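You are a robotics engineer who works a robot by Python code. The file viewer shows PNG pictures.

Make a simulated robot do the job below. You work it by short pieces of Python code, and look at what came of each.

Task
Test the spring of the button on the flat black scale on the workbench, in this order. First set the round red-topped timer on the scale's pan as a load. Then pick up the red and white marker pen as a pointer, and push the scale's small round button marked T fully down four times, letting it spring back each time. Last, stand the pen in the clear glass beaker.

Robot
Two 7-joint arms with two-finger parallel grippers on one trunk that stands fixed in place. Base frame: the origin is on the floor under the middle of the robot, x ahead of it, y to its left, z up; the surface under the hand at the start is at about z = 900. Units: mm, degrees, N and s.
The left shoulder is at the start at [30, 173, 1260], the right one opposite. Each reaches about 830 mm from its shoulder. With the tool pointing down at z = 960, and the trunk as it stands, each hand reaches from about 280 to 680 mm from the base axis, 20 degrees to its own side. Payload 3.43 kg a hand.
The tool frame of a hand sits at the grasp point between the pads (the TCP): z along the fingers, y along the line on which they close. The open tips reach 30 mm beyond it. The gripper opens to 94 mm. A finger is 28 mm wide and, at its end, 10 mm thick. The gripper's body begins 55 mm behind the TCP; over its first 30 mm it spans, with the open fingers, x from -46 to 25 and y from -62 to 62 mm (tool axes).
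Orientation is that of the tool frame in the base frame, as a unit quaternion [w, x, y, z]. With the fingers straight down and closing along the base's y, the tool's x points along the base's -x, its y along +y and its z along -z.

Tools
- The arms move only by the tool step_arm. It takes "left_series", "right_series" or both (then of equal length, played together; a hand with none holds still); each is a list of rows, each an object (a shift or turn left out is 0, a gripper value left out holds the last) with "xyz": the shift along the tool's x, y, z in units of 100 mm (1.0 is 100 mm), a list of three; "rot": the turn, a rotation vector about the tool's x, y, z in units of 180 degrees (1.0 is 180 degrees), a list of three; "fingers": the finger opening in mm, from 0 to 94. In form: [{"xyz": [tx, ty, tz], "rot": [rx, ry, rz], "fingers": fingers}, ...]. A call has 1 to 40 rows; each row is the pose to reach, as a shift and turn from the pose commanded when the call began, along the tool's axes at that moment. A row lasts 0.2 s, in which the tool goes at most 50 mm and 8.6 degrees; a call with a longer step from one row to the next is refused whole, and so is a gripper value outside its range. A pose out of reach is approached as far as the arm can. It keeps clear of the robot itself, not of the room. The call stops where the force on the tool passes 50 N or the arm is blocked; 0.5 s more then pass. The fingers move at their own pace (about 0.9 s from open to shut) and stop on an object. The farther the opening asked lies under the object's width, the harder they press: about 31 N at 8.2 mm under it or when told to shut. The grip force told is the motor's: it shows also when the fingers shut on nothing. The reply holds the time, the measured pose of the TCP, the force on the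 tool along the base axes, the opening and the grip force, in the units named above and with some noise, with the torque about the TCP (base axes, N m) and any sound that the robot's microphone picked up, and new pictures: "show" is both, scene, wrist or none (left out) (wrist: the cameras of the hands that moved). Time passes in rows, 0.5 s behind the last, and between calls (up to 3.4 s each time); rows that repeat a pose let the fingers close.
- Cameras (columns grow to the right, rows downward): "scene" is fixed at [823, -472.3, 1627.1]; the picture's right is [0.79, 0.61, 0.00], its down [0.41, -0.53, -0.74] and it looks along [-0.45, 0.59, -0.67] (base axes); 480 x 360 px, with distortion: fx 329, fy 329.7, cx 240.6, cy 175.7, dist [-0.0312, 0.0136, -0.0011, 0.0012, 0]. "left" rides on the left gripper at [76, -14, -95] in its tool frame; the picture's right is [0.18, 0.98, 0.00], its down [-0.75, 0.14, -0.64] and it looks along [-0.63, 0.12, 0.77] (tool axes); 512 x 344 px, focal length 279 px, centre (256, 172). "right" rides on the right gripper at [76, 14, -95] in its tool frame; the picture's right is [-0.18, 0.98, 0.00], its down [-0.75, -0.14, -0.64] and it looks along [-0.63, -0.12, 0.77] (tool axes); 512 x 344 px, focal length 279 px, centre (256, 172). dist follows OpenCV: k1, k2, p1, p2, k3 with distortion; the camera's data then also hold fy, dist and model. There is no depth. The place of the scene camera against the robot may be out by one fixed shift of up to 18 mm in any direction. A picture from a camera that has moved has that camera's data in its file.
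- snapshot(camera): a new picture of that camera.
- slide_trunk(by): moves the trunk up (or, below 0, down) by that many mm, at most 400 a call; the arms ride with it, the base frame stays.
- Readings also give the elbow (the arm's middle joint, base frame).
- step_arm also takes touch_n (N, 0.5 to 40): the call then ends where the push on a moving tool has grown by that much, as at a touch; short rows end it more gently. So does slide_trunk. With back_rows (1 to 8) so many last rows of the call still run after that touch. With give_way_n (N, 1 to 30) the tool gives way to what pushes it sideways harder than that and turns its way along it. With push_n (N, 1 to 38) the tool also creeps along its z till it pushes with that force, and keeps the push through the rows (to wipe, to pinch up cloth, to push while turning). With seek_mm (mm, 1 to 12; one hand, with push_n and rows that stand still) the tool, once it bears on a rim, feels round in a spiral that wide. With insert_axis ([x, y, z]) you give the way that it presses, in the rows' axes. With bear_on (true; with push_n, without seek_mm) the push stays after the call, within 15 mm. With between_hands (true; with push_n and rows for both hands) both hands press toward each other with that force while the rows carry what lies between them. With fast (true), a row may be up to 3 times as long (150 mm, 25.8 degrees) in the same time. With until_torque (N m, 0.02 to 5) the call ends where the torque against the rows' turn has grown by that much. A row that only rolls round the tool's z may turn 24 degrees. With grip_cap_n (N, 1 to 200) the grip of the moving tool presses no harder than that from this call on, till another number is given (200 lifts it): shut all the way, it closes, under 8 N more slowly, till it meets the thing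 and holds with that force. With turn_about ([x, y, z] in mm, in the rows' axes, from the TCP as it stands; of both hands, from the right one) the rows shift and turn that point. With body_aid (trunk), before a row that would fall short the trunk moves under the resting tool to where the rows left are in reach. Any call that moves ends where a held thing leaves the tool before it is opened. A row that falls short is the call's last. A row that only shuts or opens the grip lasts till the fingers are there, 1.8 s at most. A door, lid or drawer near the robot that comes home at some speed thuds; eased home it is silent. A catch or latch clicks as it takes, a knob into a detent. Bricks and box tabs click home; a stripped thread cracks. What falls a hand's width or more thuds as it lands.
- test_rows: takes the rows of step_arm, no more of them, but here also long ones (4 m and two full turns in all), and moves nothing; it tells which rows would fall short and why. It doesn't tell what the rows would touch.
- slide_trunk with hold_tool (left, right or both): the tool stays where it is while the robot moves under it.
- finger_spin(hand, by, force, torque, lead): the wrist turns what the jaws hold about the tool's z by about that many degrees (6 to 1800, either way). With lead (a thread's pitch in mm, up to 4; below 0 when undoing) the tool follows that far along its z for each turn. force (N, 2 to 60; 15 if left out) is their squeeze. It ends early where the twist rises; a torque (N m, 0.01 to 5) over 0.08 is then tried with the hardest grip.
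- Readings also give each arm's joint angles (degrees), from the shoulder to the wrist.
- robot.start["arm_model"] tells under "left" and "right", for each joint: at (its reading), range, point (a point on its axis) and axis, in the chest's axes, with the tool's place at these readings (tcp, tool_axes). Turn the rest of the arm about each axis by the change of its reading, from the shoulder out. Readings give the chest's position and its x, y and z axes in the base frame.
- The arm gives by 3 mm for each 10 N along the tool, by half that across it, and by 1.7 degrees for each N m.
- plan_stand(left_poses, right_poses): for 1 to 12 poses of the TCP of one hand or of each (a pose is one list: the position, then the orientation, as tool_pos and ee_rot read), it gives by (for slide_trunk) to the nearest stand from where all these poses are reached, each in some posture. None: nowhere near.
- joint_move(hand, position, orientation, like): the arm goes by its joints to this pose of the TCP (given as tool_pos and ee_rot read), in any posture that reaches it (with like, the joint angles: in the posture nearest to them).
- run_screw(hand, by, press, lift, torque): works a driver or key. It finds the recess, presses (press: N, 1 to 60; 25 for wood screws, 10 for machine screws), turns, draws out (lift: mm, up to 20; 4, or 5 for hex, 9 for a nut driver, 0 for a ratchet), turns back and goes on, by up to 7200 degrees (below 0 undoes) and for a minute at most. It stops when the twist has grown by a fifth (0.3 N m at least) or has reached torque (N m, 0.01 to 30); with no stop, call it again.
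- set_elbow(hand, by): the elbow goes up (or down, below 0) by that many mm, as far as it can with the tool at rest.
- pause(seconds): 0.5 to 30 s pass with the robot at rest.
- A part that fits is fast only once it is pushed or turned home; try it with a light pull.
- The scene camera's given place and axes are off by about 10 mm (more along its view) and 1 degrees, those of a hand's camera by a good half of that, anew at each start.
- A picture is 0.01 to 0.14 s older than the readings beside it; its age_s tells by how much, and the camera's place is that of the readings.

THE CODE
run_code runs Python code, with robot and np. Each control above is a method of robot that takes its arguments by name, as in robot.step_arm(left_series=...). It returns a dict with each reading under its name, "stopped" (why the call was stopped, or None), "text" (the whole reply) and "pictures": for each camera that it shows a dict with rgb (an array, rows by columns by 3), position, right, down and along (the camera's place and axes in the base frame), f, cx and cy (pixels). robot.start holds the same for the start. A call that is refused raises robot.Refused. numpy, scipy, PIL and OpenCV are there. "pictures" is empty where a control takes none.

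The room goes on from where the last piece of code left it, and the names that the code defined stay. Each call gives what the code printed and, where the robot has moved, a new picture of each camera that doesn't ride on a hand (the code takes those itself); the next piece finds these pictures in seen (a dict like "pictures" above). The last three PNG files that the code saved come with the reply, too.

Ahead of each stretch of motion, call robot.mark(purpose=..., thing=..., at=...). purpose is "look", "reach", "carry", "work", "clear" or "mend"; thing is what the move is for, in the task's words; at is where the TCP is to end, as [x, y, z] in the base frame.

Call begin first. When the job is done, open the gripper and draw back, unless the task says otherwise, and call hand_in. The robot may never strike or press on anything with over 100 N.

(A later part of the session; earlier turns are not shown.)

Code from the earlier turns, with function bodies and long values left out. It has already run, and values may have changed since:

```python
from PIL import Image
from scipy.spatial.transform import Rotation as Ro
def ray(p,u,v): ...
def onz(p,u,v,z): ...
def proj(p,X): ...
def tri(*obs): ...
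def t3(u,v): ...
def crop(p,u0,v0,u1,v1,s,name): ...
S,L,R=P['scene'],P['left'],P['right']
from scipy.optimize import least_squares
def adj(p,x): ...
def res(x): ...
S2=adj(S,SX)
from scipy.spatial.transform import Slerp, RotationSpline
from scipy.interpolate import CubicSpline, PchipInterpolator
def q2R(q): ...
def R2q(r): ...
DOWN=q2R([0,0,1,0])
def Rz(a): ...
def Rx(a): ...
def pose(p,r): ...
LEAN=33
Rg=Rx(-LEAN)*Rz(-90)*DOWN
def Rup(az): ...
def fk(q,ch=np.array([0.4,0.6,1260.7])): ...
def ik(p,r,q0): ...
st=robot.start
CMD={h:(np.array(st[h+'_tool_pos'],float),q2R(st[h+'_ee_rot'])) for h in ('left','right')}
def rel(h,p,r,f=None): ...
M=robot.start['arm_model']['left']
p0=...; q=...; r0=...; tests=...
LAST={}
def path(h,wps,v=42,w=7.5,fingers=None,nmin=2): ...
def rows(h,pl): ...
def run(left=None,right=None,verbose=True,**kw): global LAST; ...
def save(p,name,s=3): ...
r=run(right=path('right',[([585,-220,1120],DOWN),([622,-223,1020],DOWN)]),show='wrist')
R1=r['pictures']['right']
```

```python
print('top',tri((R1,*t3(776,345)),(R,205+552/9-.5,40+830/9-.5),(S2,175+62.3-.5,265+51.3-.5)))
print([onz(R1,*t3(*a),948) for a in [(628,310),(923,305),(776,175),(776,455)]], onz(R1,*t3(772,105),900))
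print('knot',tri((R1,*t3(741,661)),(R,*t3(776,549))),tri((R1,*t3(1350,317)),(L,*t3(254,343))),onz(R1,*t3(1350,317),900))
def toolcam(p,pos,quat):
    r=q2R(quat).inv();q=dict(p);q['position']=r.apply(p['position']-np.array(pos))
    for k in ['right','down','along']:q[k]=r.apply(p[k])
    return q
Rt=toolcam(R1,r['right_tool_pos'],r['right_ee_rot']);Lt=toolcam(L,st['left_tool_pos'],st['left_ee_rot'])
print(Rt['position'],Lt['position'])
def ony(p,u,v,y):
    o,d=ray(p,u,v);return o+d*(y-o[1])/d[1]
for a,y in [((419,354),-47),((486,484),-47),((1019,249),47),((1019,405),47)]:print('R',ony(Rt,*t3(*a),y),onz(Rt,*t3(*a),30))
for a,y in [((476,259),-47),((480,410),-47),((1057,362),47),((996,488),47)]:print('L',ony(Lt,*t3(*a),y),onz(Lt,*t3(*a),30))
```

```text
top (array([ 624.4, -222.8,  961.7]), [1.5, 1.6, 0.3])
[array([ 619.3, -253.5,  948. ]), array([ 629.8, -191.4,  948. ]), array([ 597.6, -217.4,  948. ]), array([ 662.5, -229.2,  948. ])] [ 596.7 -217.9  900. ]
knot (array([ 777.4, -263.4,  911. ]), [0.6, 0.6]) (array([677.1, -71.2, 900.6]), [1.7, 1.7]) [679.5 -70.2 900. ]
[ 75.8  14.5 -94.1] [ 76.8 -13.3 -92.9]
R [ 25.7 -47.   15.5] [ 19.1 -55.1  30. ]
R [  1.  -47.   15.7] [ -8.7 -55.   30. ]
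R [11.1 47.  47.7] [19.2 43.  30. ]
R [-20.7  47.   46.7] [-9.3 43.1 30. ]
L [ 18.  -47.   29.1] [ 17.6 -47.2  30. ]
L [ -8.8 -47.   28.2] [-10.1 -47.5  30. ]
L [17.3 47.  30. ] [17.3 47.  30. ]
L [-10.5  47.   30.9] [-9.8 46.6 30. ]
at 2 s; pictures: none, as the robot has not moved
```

```python
VIEWS={'S':('scene',S,None),'L':('left',L,(st['left_tool_pos'],st['left_ee_rot'])),'R':('right',R,(st['right_tool_pos'],st['right_ee_rot'])),'R1':('right',R1,(r['right_tool_pos'],r['right_ee_rot']))}
CI={'scene':0,'left':6,'right':12}
def cam(n,x):
    c,p,tp=VIEWS[n];e=x[CI[c]:CI[c]+6]
    if tp is None:return adj(p,e)
    rr=q2R(tp[1]);return adj(p,np.r_[rr.apply(e[:3]),rr.apply(e[3:])])
# feature: (height above bench or None, {view:px})
F={'k1':(0,{'S':t3(758,793),'R':t3(1060,181),'L':t3(211,139)}),'k2':(0,{'S':t3(714,727),'R':t3(1134,16)}),'k5':(0,{'S':t3(477,1013),'R':t3(539,180)}),
'k4':(0,{'S':t3(880,876),'L':t3(254,343),'R1':t3(1350,317)}),'k7':(0,{'S':t3(814,834),'L':t3(229,246),'R1':t3(1416,68)}),'k8':(0,{'S':t3(552,866),'R':t3(738,51)}),
'k9':(0,{'R1':t3(741,661),'R':t3(776,549)}),'cap':(9,{'S':t3(686,848),'R':t3(910,190)}),'tail':(9,{'S':t3(572,974),'R':t3(662,233)}),
'rim':(None,{'S':t3(995,414),'L':t3(1188,319)}),'noz':(None,{'S':t3(900,766),'L':t3(50,527)}),'logo':(None,{'S':(307.5,240),'R':t3(1320,292)}),'lcd':(None,{'S':(263.5,206),'L':t3(533,42)}),
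'ttop':(None,{'R1':t3(776,345),'R':(205+552/9-.5,40+830/9-.5),'S':(236.8,315.8)})}
TIPS={'right':[((419,354),(14,-47,30)),((486,484),(-14,-47,30)),((1019,249),(14,47,30)),((1019,405),(-14,47,30))],'left':[((476,259),(14,-47,30)),((480,410),(-14,-47,30)),((1057,362),(14,47,30)),((996,488),(-14,47,30))]}
SCR={'right':[(28,880),(265,858),(933,790),(1249,757)],'left':[(230,748),(518,776),(1123,834),(1340,854)]}
TC={'right':Rt,'left':Lt}
def bundle():
    names=list(F);x0=np.zeros(18)
    X0=np.array([tri(*[(cam(v,x0),*px) for v,px in F[n][1].items()])[0] for n in names])
    def rs(x):
        out=list(x[0:3]/12)+list(x[3:6]/.8)+list(x[6:9]/4)+list(x[9:12]/.5)+list(x[12:15]/4)+list(x[15:18]/.5)+[(x[18]-900)/4,x[23]/1.5]
        cs={v:cam(v,x) for v in VIEWS};X=x[24:].reshape(-1,3)
        for h in TC:
            c=adj(TC[h],x[CI[h]:CI[h]+6])
            for a,P_ in TIPS[h]:out+=list((proj(c,np.array(P_)+[x[23],0,0])-t3(*a))/.8)
            for a,y in zip(SCR[h],(-x[21],-x[22],x[22],x[21])):out+=list((proj(c,[x[19],y,x[20]])-t3(*a))/.6)
        for n,P_ in zip(names,X):
            if F[n][0] is not None:out.append((P_[2]-x[18]-F[n][0])/.3)
            for v,px in F[n][1].items():out+=list((proj(cs[v],P_)-px)/.5)
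        return np.array(out)
    f=least_squares(rs,np.r_[x0,900,25,-65,40,20,0,X0.ravel()],loss='soft_l1')
    sd=np.sqrt(np.diag(np.linalg.inv(f.jac.T@f.jac)))
    print('cams',f.x[:18].round(2).tolist(),'\nbench etc',f.x[18:24],'sd',sd[:24],'rms',np.sqrt(np.mean(f.fun**2)),np.abs(f.fun).max())
    return f.x[:18],dict(zip(names,f.x[24:].reshape(-1,3))),f.x[18]
CX,PT,ZB=bundle();print(PT)
c=cam('R1',CX);print([onz(c,*t3(*a),ZB+48) for a in [(628,310),(923,305),(776,175),(776,455)]], onz(c,*t3(772,105),ZB))
```

```text
cams [2.56, 13.94, 1.88, 0.07, -0.09, -0.29, -1.31, -1.5, 1.01, -0.59, -0.76, -0.3, -6.11, 5.26, 5.73, 0.05, -0.49, -0.01] 
bench etc [898.6  25.  -61.6  38.8  21.3   0.8] sd [5.7 3.5 4.9 0.3 0.4 0.2 1.6 0.3 0.4 0.1 0.1 0.2 1.6 0.3 0.4 0.1 0.1 0.1
 1.4 1.7 0.5 0.5 0.3 1.6] rms 0.49255758795655485 1.528005510292115
{'k1': array([563.1, -64.6, 898.6]), 'k2': array([491.5, -32.8, 898.6]), 'k5': array([ 511. , -336.3,  898.6]), 'k4': array([685.3, -67.2, 898.6]), 'k7': array([622.8, -68.5, 898.6]), 'k8': array([ 471.3, -219.8,  898.6]), 'k9': array([ 795.9, -260.3,  898.6]), 'cap': array([ 549.8, -144.4,  907.6]), 'tail': array([ 548. , -277.2,  907.6]), 'rim': array([522.9, 429.7, 995.2]), 'noz': array([ 687.8,  -82.2, 1069.9]), 'logo': array([643.5,  73.6, 919.1]), 'lcd': array([481. , 103.5, 917.9]), 'ttop': array([ 632.2, -217.4,  959. ])}
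[array([ 625.2, -247.4,  946.6]), array([ 635.4, -186.7,  946.6]), array([ 603.9, -212.1,  946.6]), array([ 667.7, -223.7,  946.6])] [ 603.7 -212.6  898.6]
at 2 s; pictures: none, as the robot has not moved
```

```python
pl=path('right',[([630,-217,990],DOWN),([631.5,-216.7,940],DOWN)],v=28)
pl+= [(pl[-1][0],DOWN,50)]
print(robot.test_rows(right_series=rows('right',pl))['text'])
r=run(right=pl,show='wrist');save(r['pictures']['right'],'a.png',2)
```

```text
every row is in reach
clock: 4.3
left_tool_pos: [449.5, 206.4, 1268.7]
left_ee_rot: [0.0, 0.0, 1.0, -0.001]
left_ft_force: [0.8, 0.5, 0.8]
left_moment: [0.01, 0.0, 0.01]
left_opening: 93.9
left_finger_force: 0.0
left_joint angles: [-6.5, 18.2, -1.2, 94.8, -20.9, 70.3, 13.0]
left_elbow: [163.5, 258.1, 1543.1]
right_tool_pos: [632.2, -216.4, 940.3]
right_ee_rot: [0.0, 0.001, 1.0, 0.001]
right_ft_force: [-0.2, 0.3, 0.8]
right_moment: [0.02, -0.02, -0.02]
right_opening: 61.5
right_finger_force: 30.9
right_joint angles: [8.2, 83.3, 2.1, 32.1, -24.4, 63.9, 2.9]
right_elbow: [351.5, -219.0, 1248.3]
right joints allow a turn about the tool's z of: [180.0, -180.0]
trunk travel left (down, up): [-377.0, 33.0]
chest position: [0.4, 0.6, 1260.7]
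chest axes: [[1.0, 0.0, 0.0], [0.0, 1.0, 0.0], [0.0, 0.0, 1.0]]
at 4 s; pictures: scene, a.png
```

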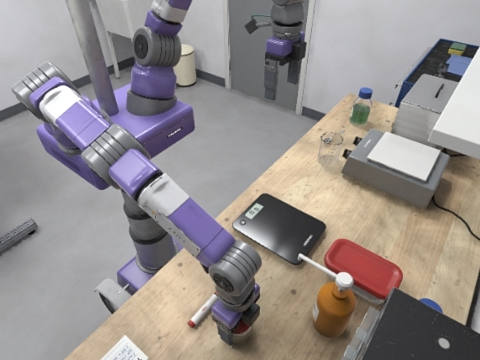

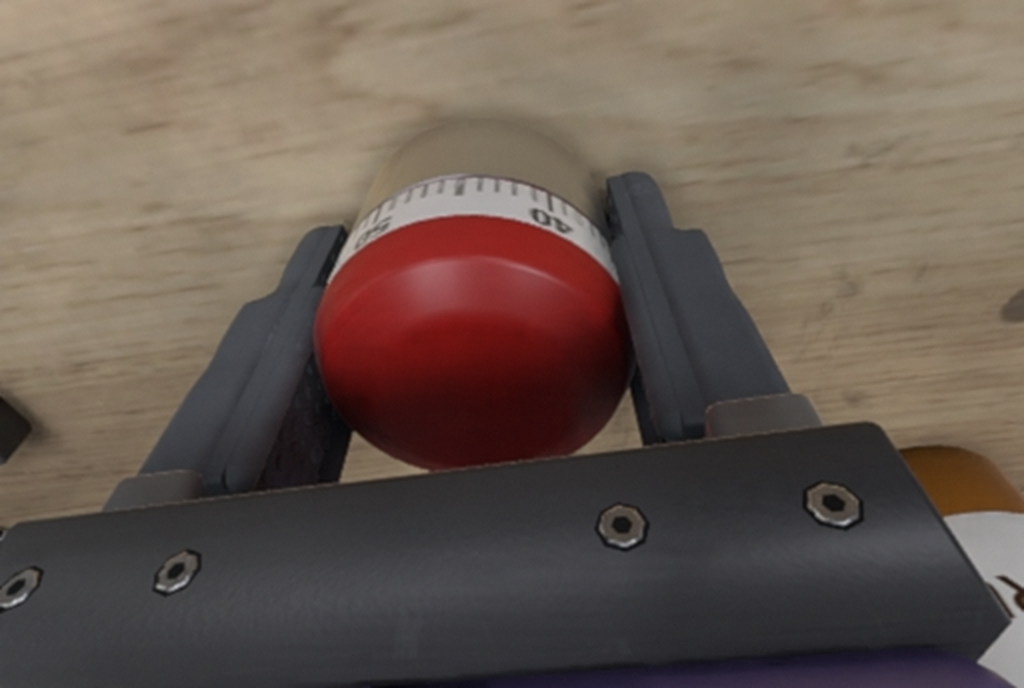

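```python
c=cam('S',CX);print([onz(c,*t3(*a),919) for a in [(692,678),(793,574),(983,678),(890,798)]],onz(c,242.3,221.7,921))
robot.mark(purpose='carry',thing='round red-topped timer',at=[570,68,961])
r=run(right=path('right',[([622,-210,978],DOWN),([578,-140,1005],DOWN),([570,10,1005],DOWN),([570,62,990],DOWN),([570,68,970],DOWN)],v=36),verbose=False)
print(r['stopped'],r['right_tool_pos'],r['right_ft_force'],r['right_opening'])
if not r['stopped']:
    r=run(right=[(np.array([570,68,z]),DOWN,None) for z in np.arange(968,953,-1.5)],touch_n=3,show='wrist');save(r['pictures']['right'],'a.png',2)
```

```text
[array([450.7, -13.8, 919. ]), array([447.5, 154.8, 919. ]), array([663.3, 149.4, 919. ]), array([659.8, -13. , 919. ])] [469.3  16.3 921. ]
None [571.3, 68.9, 971.9] [0.2, -0.4, -0.4] 61.6
clock: 10.2
left_tool_pos: [449.4, 206.3, 1268.7]
left_ee_rot: [0.0, 0.0, 1.0, -0.001]
left_ft_force: [0.1, 0.1, -0.6]
left_moment: [0.02, 0.01, 0.02]
left_opening: 93.9
left_finger_force: 0.2
left_joint angles: [-6.5, 18.2, -1.2, 94.9, -20.9, 70.2, 13.0]
left_elbow: [162.6, 259.4, 1542.9]
right_tool_pos: [571.5, 69.1, 958.7]
right_ee_rot: [0.0, 0.001, 1.0, 0.001]
right_ft_force: [-0.6, -0.1, -0.3]
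right_moment: [0.01, 0.0, -0.02]
right_opening: 61.6
right_finger_force: 30.8
right_joint angles: [-19.0, 85.6, 1.8, 44.3, -24.1, 59.3, 33.4]
right_elbow: [338.8, -69.9, 1286.2]
right joints allow a turn about the tool's z of: [150.0, -210.0]
trunk travel left (down, up): [-378.0, 32.0]
chest position: [0.0, -0.4, 1261.4]
chest axes: [[1.0, 0.0, 0.0001], [0.0, 1.0, 0.0], [-0.0001, 0.0, 1.0]]
stopped in row 10 (right hand): the force on the tool changed by as much as was asked; the commanded pose now lies on the row's line, as far along as the tool got
at 10 s; pictures: scene, a.png
```

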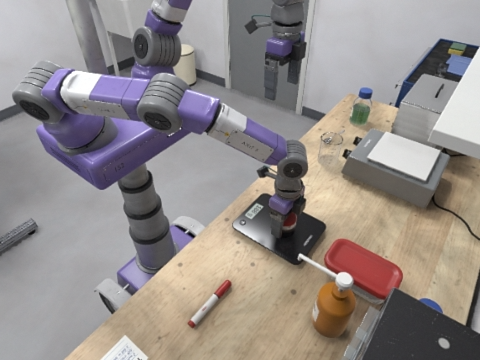

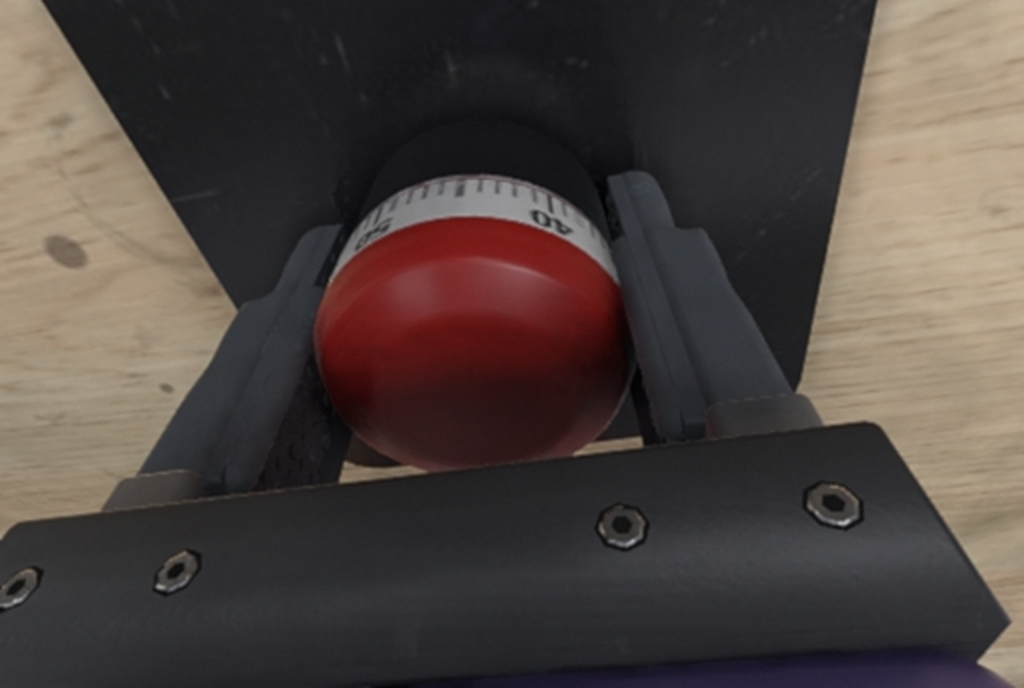

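```python
robot.mark(purpose='clear',thing='round red-topped timer',at=[370,-250,1200])
p0=CMD['right'][0].copy()
pl=[(p0,DOWN,88)]+path('right',[(p0+[0,0,45],DOWN),(p0+[-10,-12,95],DOWN),([370,-250,1200],DOWN)],fingers=88)
r=run(right=pl,show='wrist');R2=r['pictures']['right'];VIEWS['R2']=('right',R2,(r['right_tool_pos'],r['right_ee_rot']));save(R2,'a.png')
crop(R2,422,20,512,110,10,'b.png')
L2=robot.snapshot(camera='left')['pictures']['left'];VIEWS['L2']=('left',L2,(r['left_tool_pos'],r['left_ee_rot']));save(L2,'c.png')
```

```text
clock: 14.0
left_tool_pos: [449.5, 206.3, 1268.7]
left_ee_rot: [0.0, 0.0, 1.0, -0.001]
left_ft_force: [0.4, 0.5, 0.7]
left_moment: [-0.01, 0.03, -0.01]
left_opening: 93.9
left_finger_force: 0.2
left_joint angles: [-6.5, 18.2, -1.2, 94.9, -20.9, 70.2, 13.0]
left_elbow: [162.6, 259.4, 1542.9]
right_tool_pos: [370.5, -252.3, 1200.8]
right_ee_rot: [0.001, 0.001, 1.0, 0.001]
right_ft_force: [0.4, 0.2, 0.5]
right_moment: [0.05, 0.0, -0.01]
right_opening: 87.6
right_finger_force: 0.0
right_joint angles: [-0.9, 8.4, -5.6, 118.8, -23.8, 53.6, 9.9]
right_elbow: [110.8, -282.4, 1555.6]
right joints allow a turn about the tool's z of: [160.0, -180.0]
trunk travel left (down, up): [-378.0, 32.0]
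chest position: [0.1, -0.4, 1261.4]
chest axes: [[1.0, 0.0, 0.0], [0.0, 1.0, 0.0], [0.0, 0.0, 1.0]]
at 14 s; pictures: scene, a.png, b.png, c.png
```

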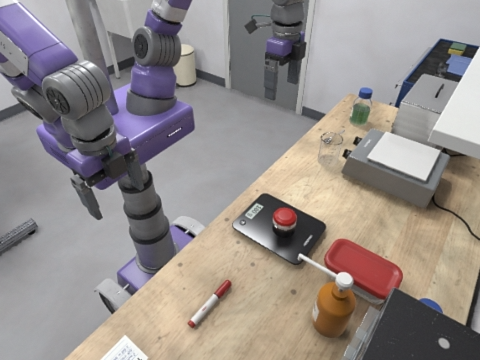

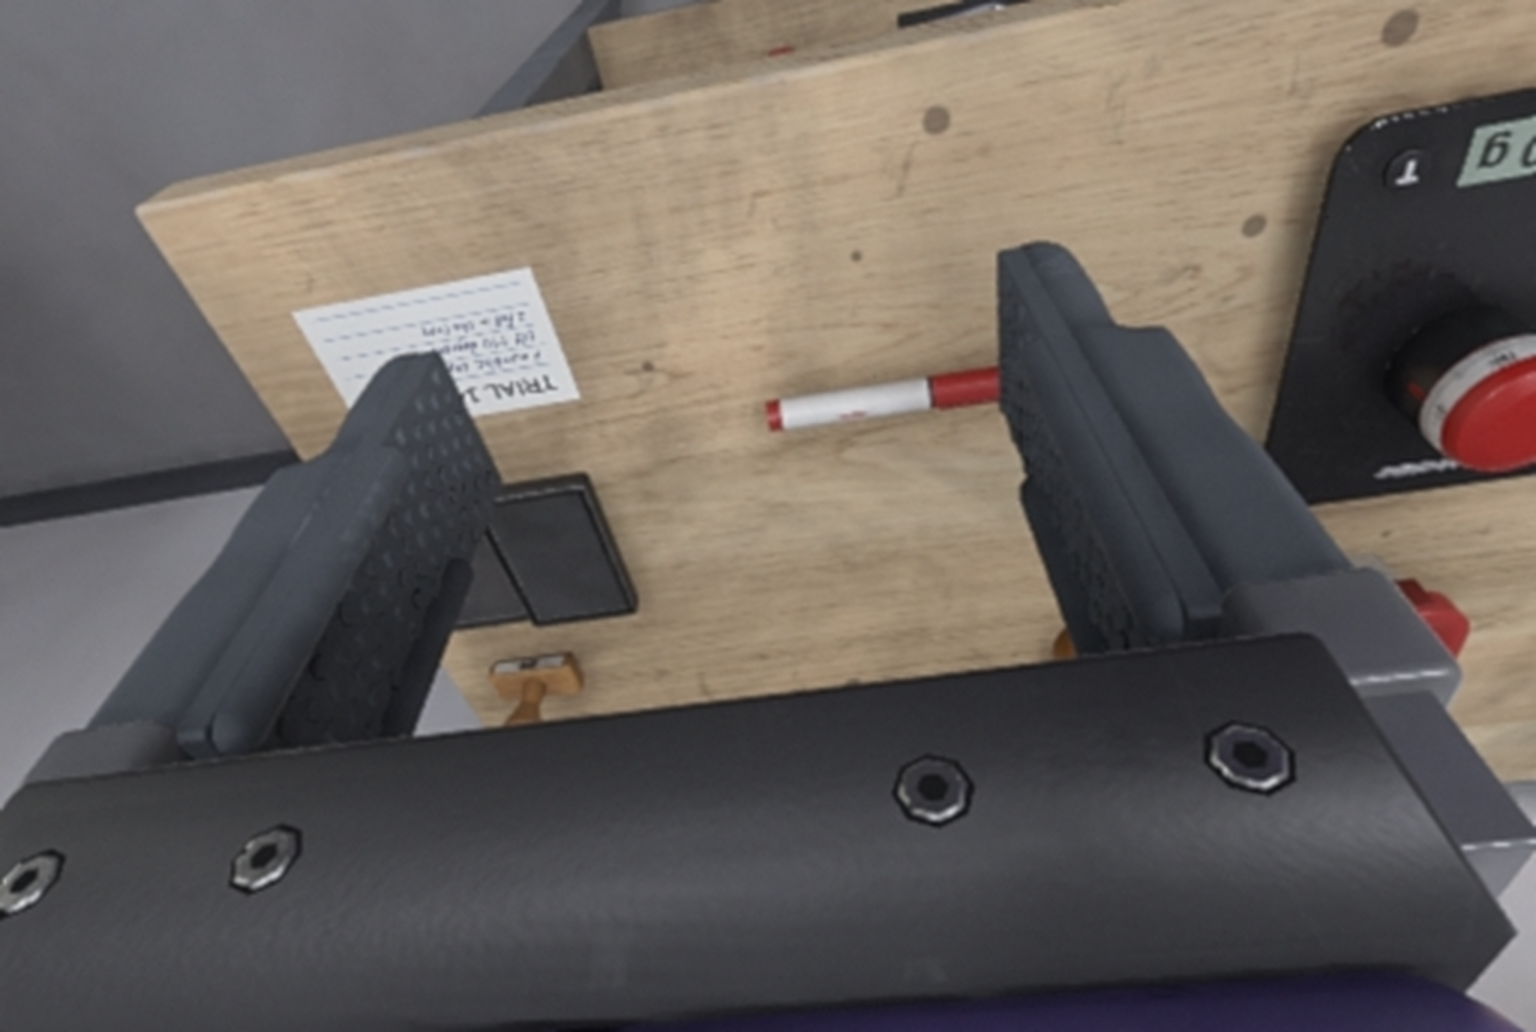

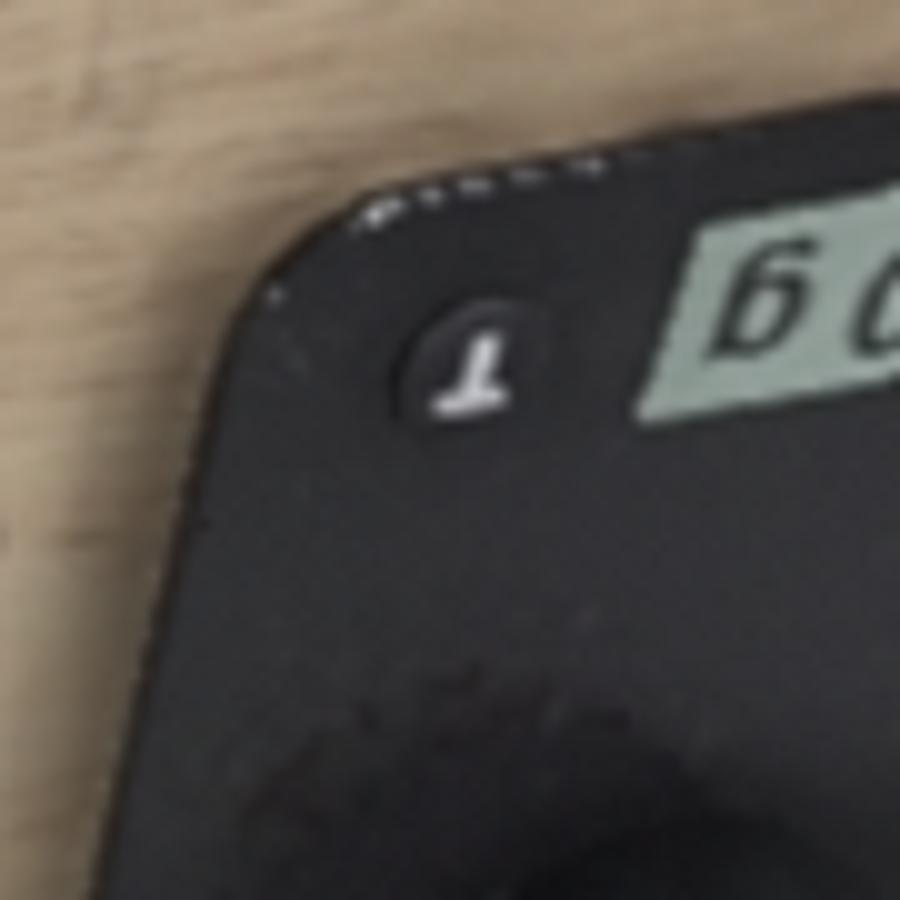

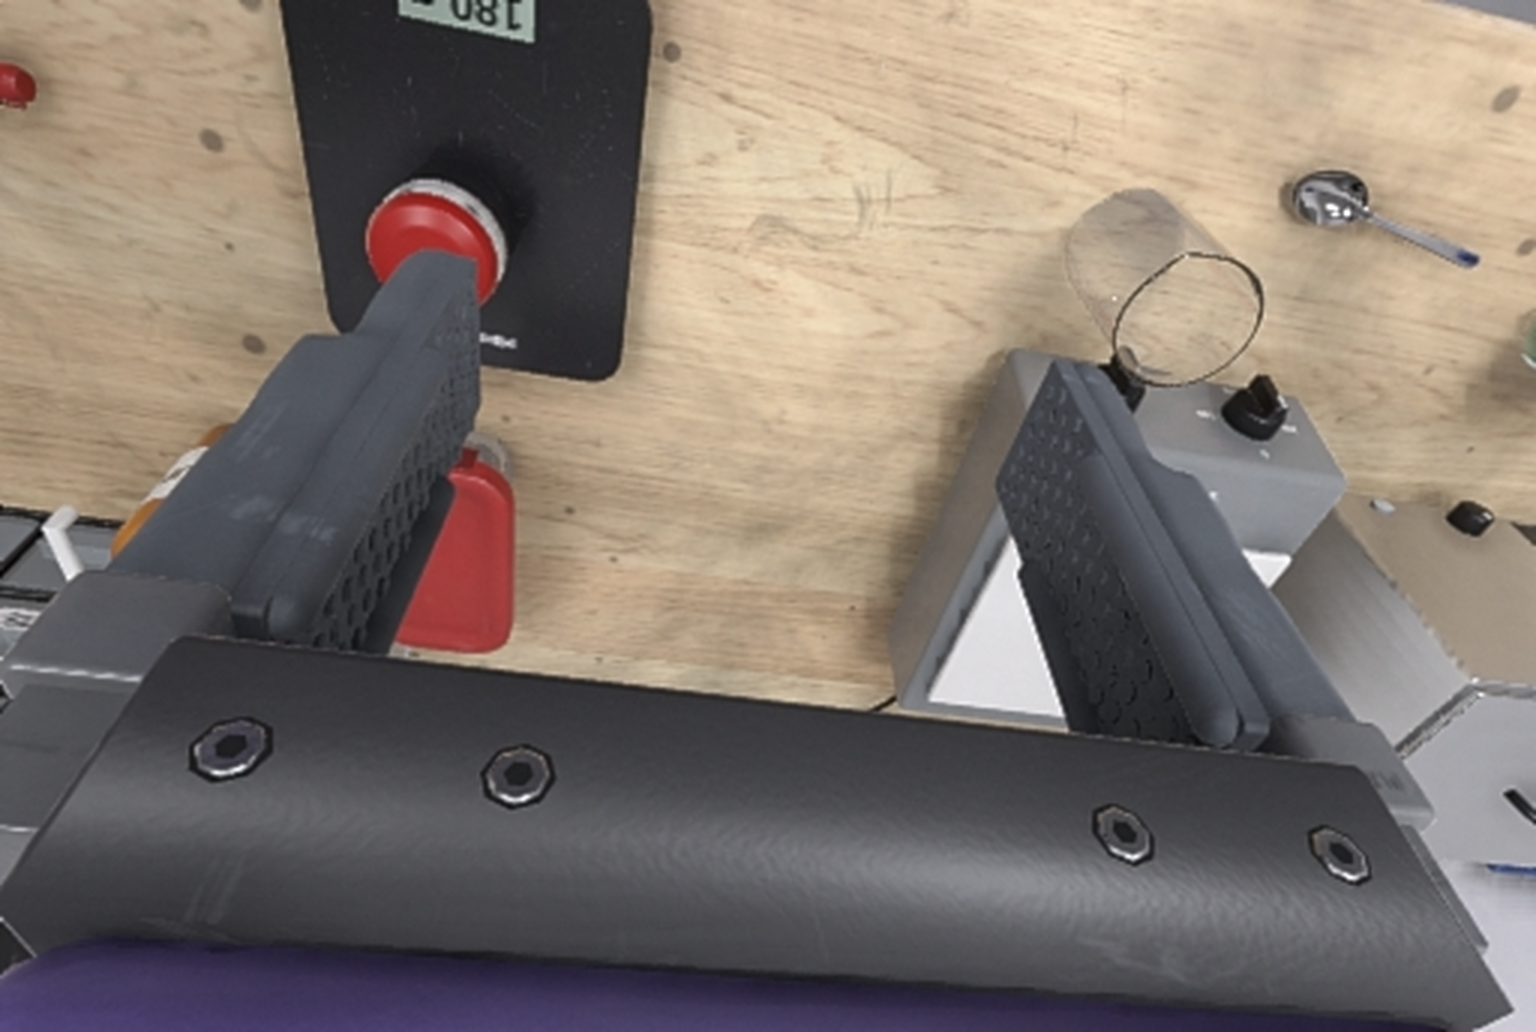

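```python
F['k2'][1]['R2']=t3(1254,225);F['k8'][1]['R2']=t3(856,256);F['k5'][1]['R2']=t3(648,367)
F['k3']=(0,{'S':t3(541,794),'R2':t3(936,120)});F['k10']=(0,{'S':t3(680,659),'R2':t3(1400,27)})
F['tail'][1]['R2']=t3(769,416)
F['btn']=(None,{'S':(242.5,221.7),'R2':(422+47.9-.5,20+37.3-.5)})
F['lcd2']=(None,{'S':(220+31.6-.5,180+39.6-.5),'R2':(422+63.4-.5,20+42.5-.5),'L':t3(399,15)})
F['seam']=(9,{'S':(175+41.5-.5,265+30.5-.5),'R':(205+622/9-.5,40+260/9-.5),'R2':t3(930,393)})
CX,PT,ZB=bundle();print(PT)
c=cam('R2',CX);print([onz(c,422+u/10-.5,20+v/10-.5,PT['btn'][2]) for u,v in [(405,385),(552,350),(490,303),(455,438)]])
c=cam('R',CX);print([onz(c,205+u/9-.5,40+v/9-.5,ZB+9) for u,v in [(135,343),(897,213),(150,292),(163,387),(590,210),(603,315),(850,165),(862,270)]])
```

```text
cams [3.43, 13.47, -1.96, 0.18, 0.17, -0.42, -1.16, -1.23, 1.04, -0.5, -0.83, -0.17, -6.07, 5.21, 5.71, 0.01, -0.48, 0.04] 
bench etc [900.2  25.2 -61.7  38.7  21.2   0.8] sd [5.1 3.4 4.6 0.3 0.4 0.2 1.6 0.3 0.4 0.1 0.1 0.1 1.6 0.3 0.4 0.1 0.1 0.1
 1.2 1.7 0.5 0.5 0.3 1.6] rms 0.5044897175847431 1.6504904268828566
{'k1': array([562.6, -64.9, 900.3]), 'k2': array([491.2, -32.8, 900.2]), 'k5': array([ 510.6, -335.1,  900.3]), 'k4': array([684.5, -68.2, 900.2]), 'k7': array([622.4, -69.3, 900.2]), 'k8': array([ 471. , -219.2,  900.2]), 'k9': array([ 793.8, -260. ,  900.2]), 'cap': array([ 549.2, -144.4,  909.2]), 'tail': array([ 547.5, -276.3,  909.2]), 'rim': array([523.4, 428.5, 996. ]), 'noz': array([ 687.7,  -83.3, 1070.5]), 'logo': array([643.1,  73. , 920.1]), 'lcd': array([480.9, 103.1, 919.3]), 'ttop': array([ 631.6, -217.3,  960. ]), 'k3': array([ 416.6, -177.4,  900.2]), 'k10': array([416.2,  11. , 900.2]), 'btn': array([469. ,  18. , 921.1]), 'lcd2': array([481.4,  42.3, 918. ]), 'seam': array([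 548.9, -189.9,  909.3])}
[array([468.8,   9.2, 921.1]), array([467.7,  26.5, 921.1]), array([460. ,  16.9, 921.1]), array([477.3,  17.6, 921.1])]
[array([ 547.1, -278.9,  909.2]), array([ 549.7, -142.2,  909.2]), array([ 538.7, -273.8,  909.2]), array([ 556. , -276.1,  909.2]), array([ 539.2, -194.7,  909.2]), array([ 557.9, -195.3,  909.2]), array([ 540. , -149.6,  909.2]), array([ 558.5, -149.1,  909.2])]
at 14 s; pictures: none, as the robot has not moved
```

```python
CMD['left']=(np.array(LAST['left_tool_pos'])+[0.3,0.7,0],DOWN)
Rg2=Rz(-0.8)*Rg
sl=Slerp([0,1],Ro.concatenate([DOWN,Rg2]))
pl=path('left',[([535,-70,1085],sl(0.8)),([549,-140,978],Rg2)],fingers=44)
t=robot.test_rows(left_series=rows('left',pl));print(len(pl),t['text'])
if t['text'].startswith('every'):
    robot.mark(purpose='reach',thing='red and white marker pen',at=[549,-154,935])
    r=run(left=pl,show='wrist');L3=r['pictures']['left'];VIEWS['L3']=('left',L3,(r['left_tool_pos'],r['left_ee_rot']));save(L3,'a.png')
    save(robot.snapshot(camera='right')['pictures']['right'],'b.png')
```

```text
14 every row is in reach
clock: 17.2
left_tool_pos: [547.2, -138.7, 978.8]
left_ee_rot: [0.2, 0.683, 0.674, -0.2]
left_ft_force: [0.0, -0.1, -0.1]
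left_moment: [0.0, 0.03, 0.0]
left_opening: 43.7
left_finger_force: 0.0
left_joint angles: [-1.3, 81.7, 29.4, 62.2, -26.3, 39.2, -64.3]
left_elbow: [353.4, 153.1, 1286.8]
right_tool_pos: [370.5, -251.9, 1200.5]
right_ee_rot: [0.0, 0.001, 1.0, 0.001]
right_ft_force: [0.0, 0.9, -0.4]
right_moment: [0.01, 0.01, -0.01]
right_opening: 87.6
right_finger_force: 0.1
right_joint angles: [-1.0, 8.5, -5.6, 118.8, -23.9, 53.6, 10.1]
right_elbow: [110.8, -282.4, 1555.6]
left joints allow a turn about the tool's z of: [120.0, -280.0]
trunk travel left (down, up): [-378.0, 32.0]
chest position: [0.1, -0.4, 1261.4]
chest axes: [[1.0, 0.0, 0.0], [0.0, 1.0, 0.0], [0.0, 0.0, 1.0]]
at 17 s; pictures: scene, a.png, b.png
```

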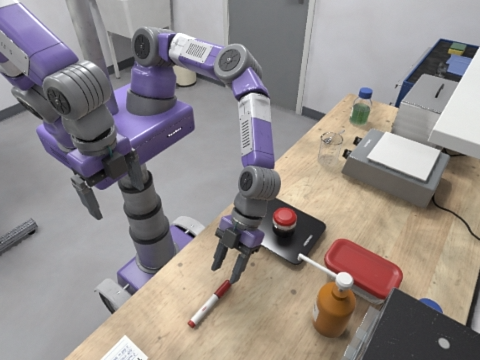

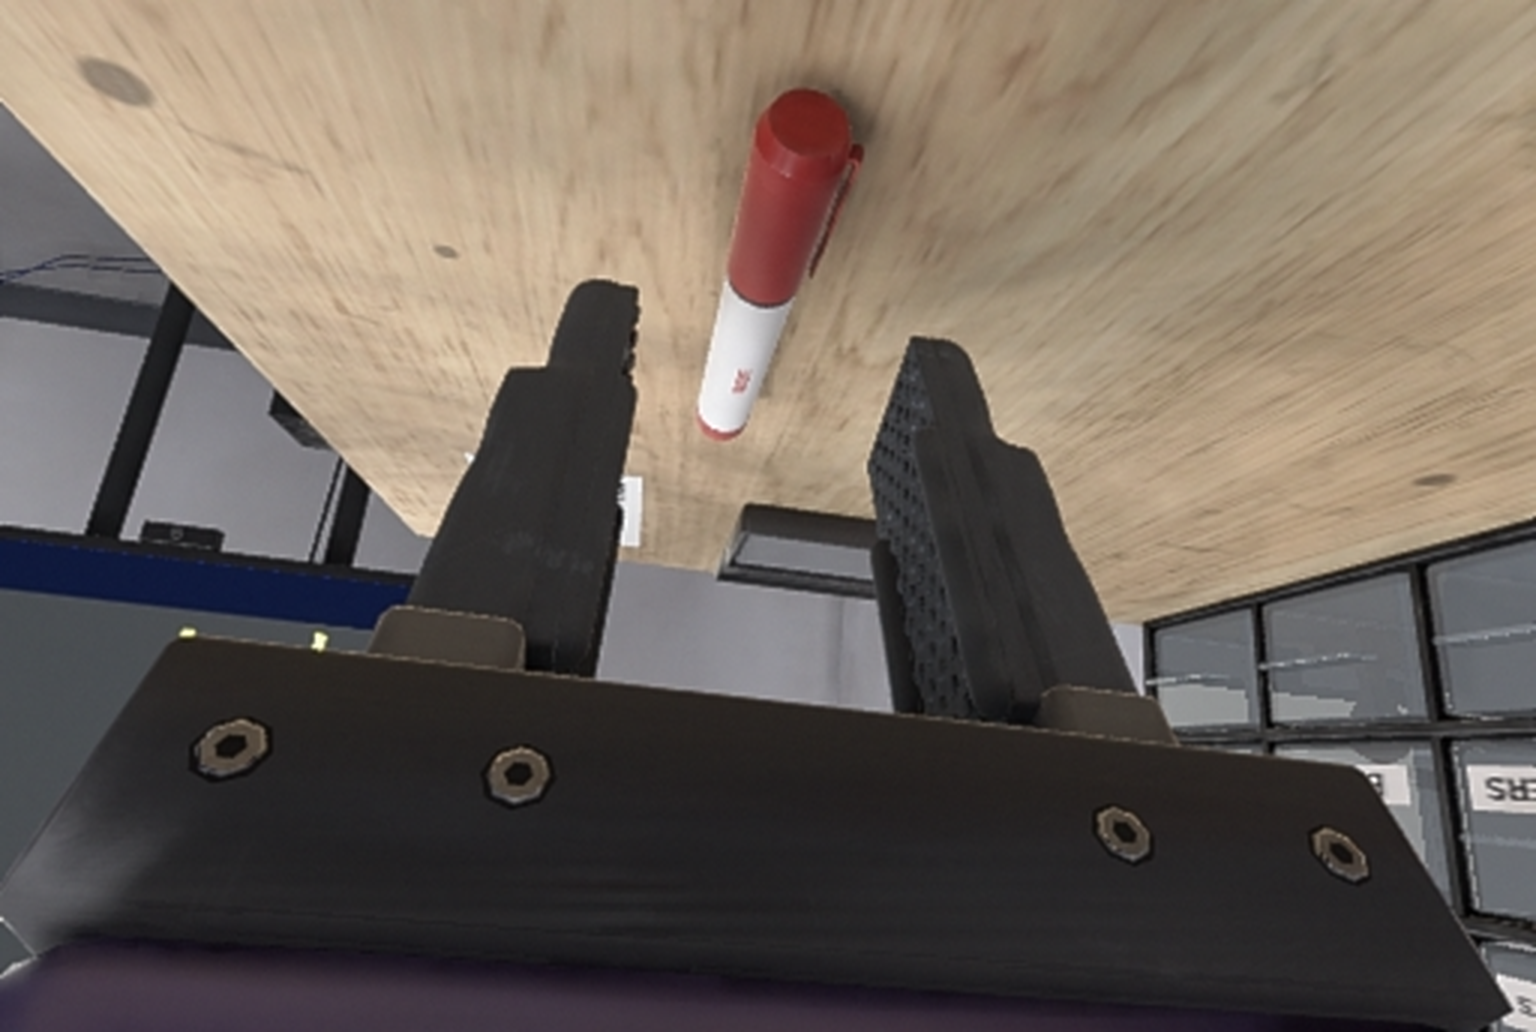

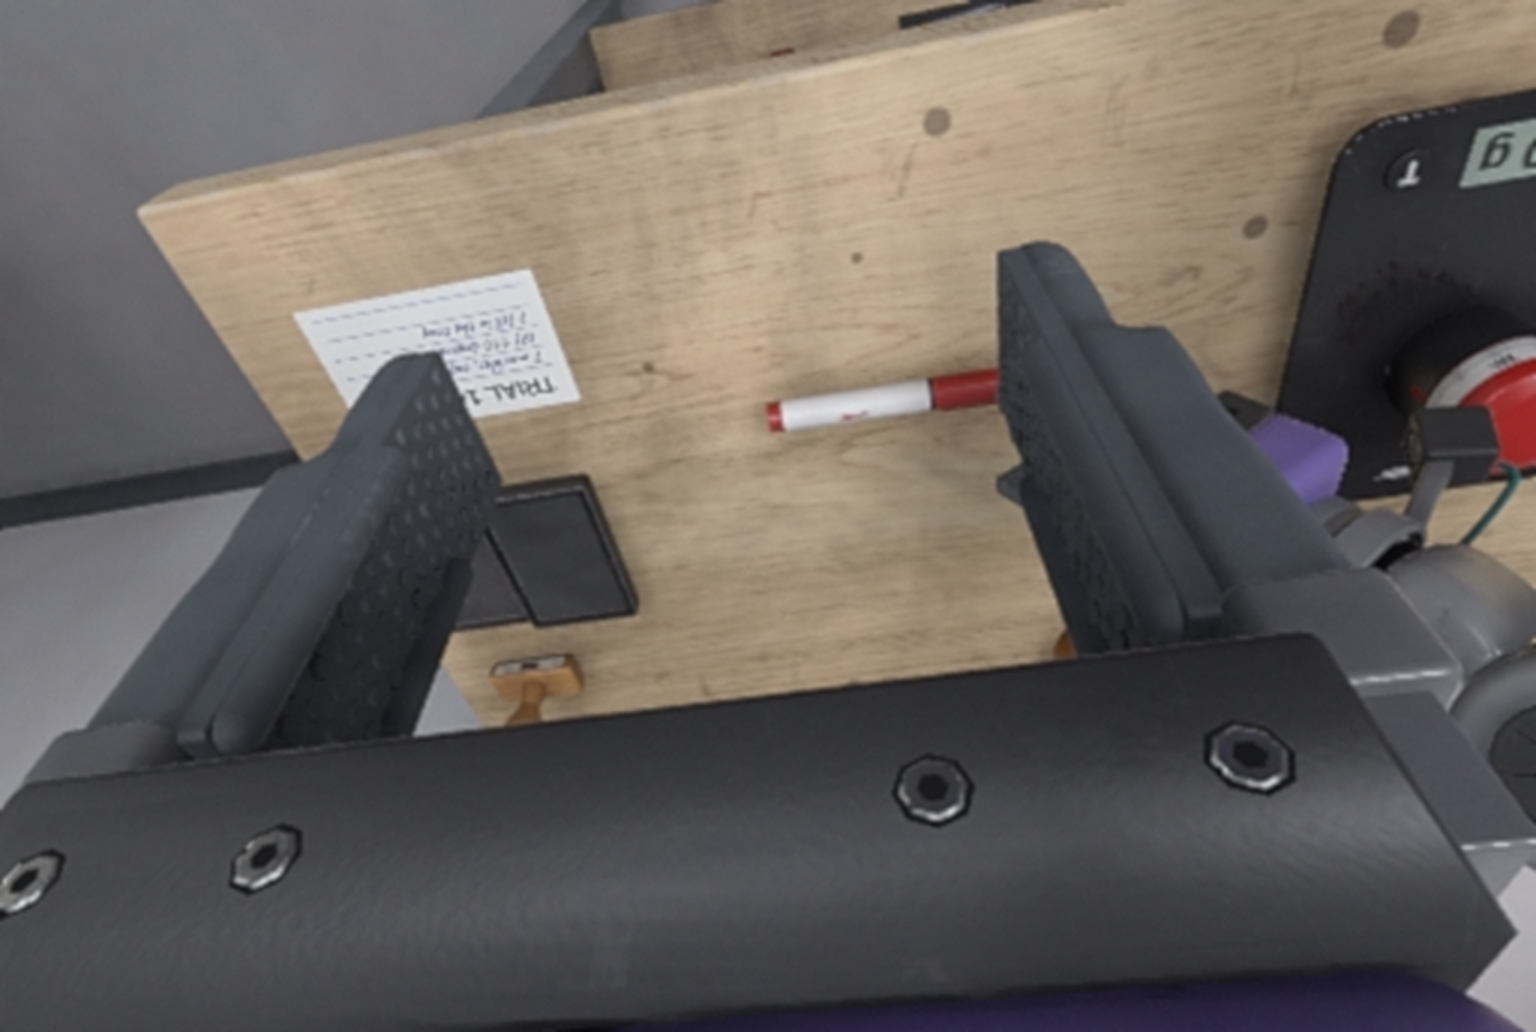

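```python
F['k3'][1]['L3']=t3(117,82);F['k8'][1]['L3']=t3(446,252);F['k9'][1]['L3']=t3(1435,481)
F['cap']=(9.3,{'L3':t3(808,122),'R':(205+893/9-.5,40+213/9-.5)})
CX,PT,ZB=bundle();print({k:PT[k] for k in ['cap','tail','seam','btn','rim']})
c=cam('L3',CX);print([onz(c,*t3(*a),ZB+9) for a in [(698,418),(745,426),(729,272),(799,285),(754,145),(848,160),(864,152)]])
```

```text
cams [4.3, 13.94, -0.93, 0.11, 0.18, -0.4, -1.04, -1.49, 0.97, -0.54, -0.74, -0.35, -5.89, 5.3, 5.68, 0.0, -0.44, 0.08] 
bench etc [899.4  25.3 -61.6  38.8  21.3   1.1] sd [5.  3.5 4.5 0.3 0.4 0.2 0.7 0.2 0.4 0.1 0.1 0.1 0.7 0.3 0.4 0.1 0.1 0.1
 0.8 0.8 0.5 0.4 0.2 0.7] rms 0.5070023957122655 1.6710845054461743
{'cap': array([ 549.6, -142.6,  908.7]), 'tail': array([ 547.3, -276.4,  908.4]), 'seam': array([ 548.7, -189.8,  908.5]), 'btn': array([468.9,  18.4, 920.5]), 'rim': array([522.7, 430.1, 994.2])}
[array([ 540. , -280.2,  908.4]), array([ 555.8, -281.1,  908.4]), array([ 541.1, -192.7,  908.4]), array([ 557.6, -193.2,  908.4]), array([ 541.2, -150.8,  908.4]), array([ 558.6, -150.1,  908.4]), array([ 560.9, -147.4,  908.4])]
at 17 s; pictures: none, as the robot has not moved
```

```python
CMD['left']=(np.array(LAST['left_tool_pos']),Rg2)
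pl=path('left',[([549.6,-154.5,934.0],Rg2)],v=16)
pl+=[(pl[-1][0],Rg2,None),(pl[-1][0],Rg2,0)]
r=run(left=pl,show='wrist');L4=r['pictures']['left'];VIEWS['L4']=('left',L4,(r['left_tool_pos'],r['left_ee_rot']));save(L4,'a.png')
```

```text
clock: 19.8
left_tool_pos: [550.7, -155.1, 935.1]
left_ee_rot: [0.2, 0.683, 0.673, -0.2]
left_ft_force: [0.3, 0.2, -0.6]
left_mean force: [0.09, -0.07, -0.08]
left_moment: [-0.02, -0.01, 0.0]
left_opening: 19.1
left_finger_force: 31.0
left_joint angles: [-3.1, 90.0, 29.2, 53.0, -26.4, 39.5, -66.8]
left_elbow: [350.0, 129.9, 1241.2]
right_tool_pos: [370.5, -251.8, 1200.5]
right_ee_rot: [0.0, 0.001, 1.0, 0.001]
right_ft_force: [0.5, 0.9, -1.2]
right_mean force: [-0.03, 0.01, 0.07]
right_moment: [-0.02, 0.01, 0.02]
right_opening: 87.6
right_finger_force: 0.2
right_joint angles: [-1.0, 8.5, -5.6, 118.8, -23.9, 53.6, 10.1]
right_elbow: [112.3, -283.9, 1553.0]
left joints allow a turn about the tool's z of: [120.0, -280.0]
trunk travel left (down, up): [-378.0, 32.0]
chest position: [0.1, -0.4, 1261.4]
chest axes: [[1.0, 0.0, 0.0], [0.0, 1.0, 0.0], [0.0, 0.0, 1.0]]
at 20 s; pictures: scene, a.png
```

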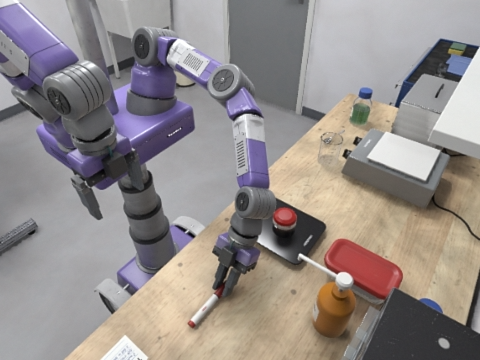

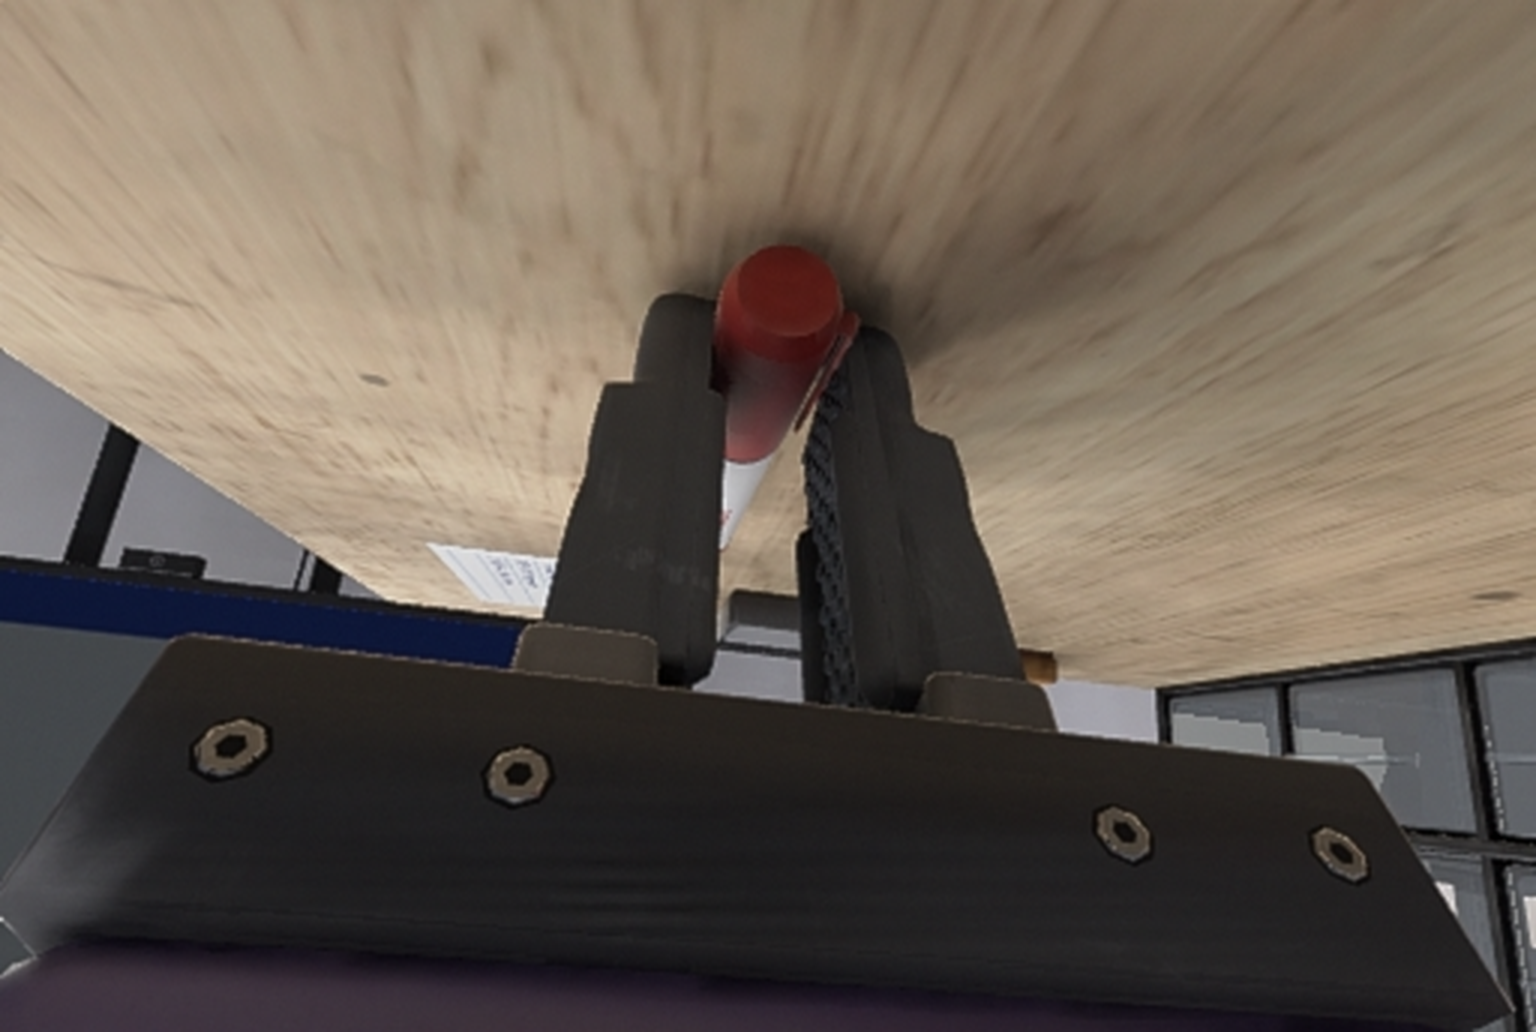

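```python
R3=robot.snapshot(camera='right')['pictures']['right'];VIEWS['R3']=('right',R3,(r['right_tool_pos'],r['right_ee_rot']))
crop(R3,240,105,350,165,10,'a.png');crop(L4,200,70,320,200,8,'b.png');crop(seen['scene'],175,255,255,335,10,'c.png')
c=cam('L4',CX);print(onz(c,*t3(787,291),ZB+9.3),[onz(c,*t3(*a),ZB+9) for a in [(778,447),(727,540)]])
print(proj(cam('R3',CX),PT['tail']),proj(cam('R3',CX),PT['seam']))
```

```text
[ 548.  -141.3  908.7] [array([ 556.2, -198.6,  908.4]), array([ 553.8, -275.5,  908.4])]
[255.8 138.6] [309.5 130.8]
at 20 s; pictures: a.png, b.png, c.png
```

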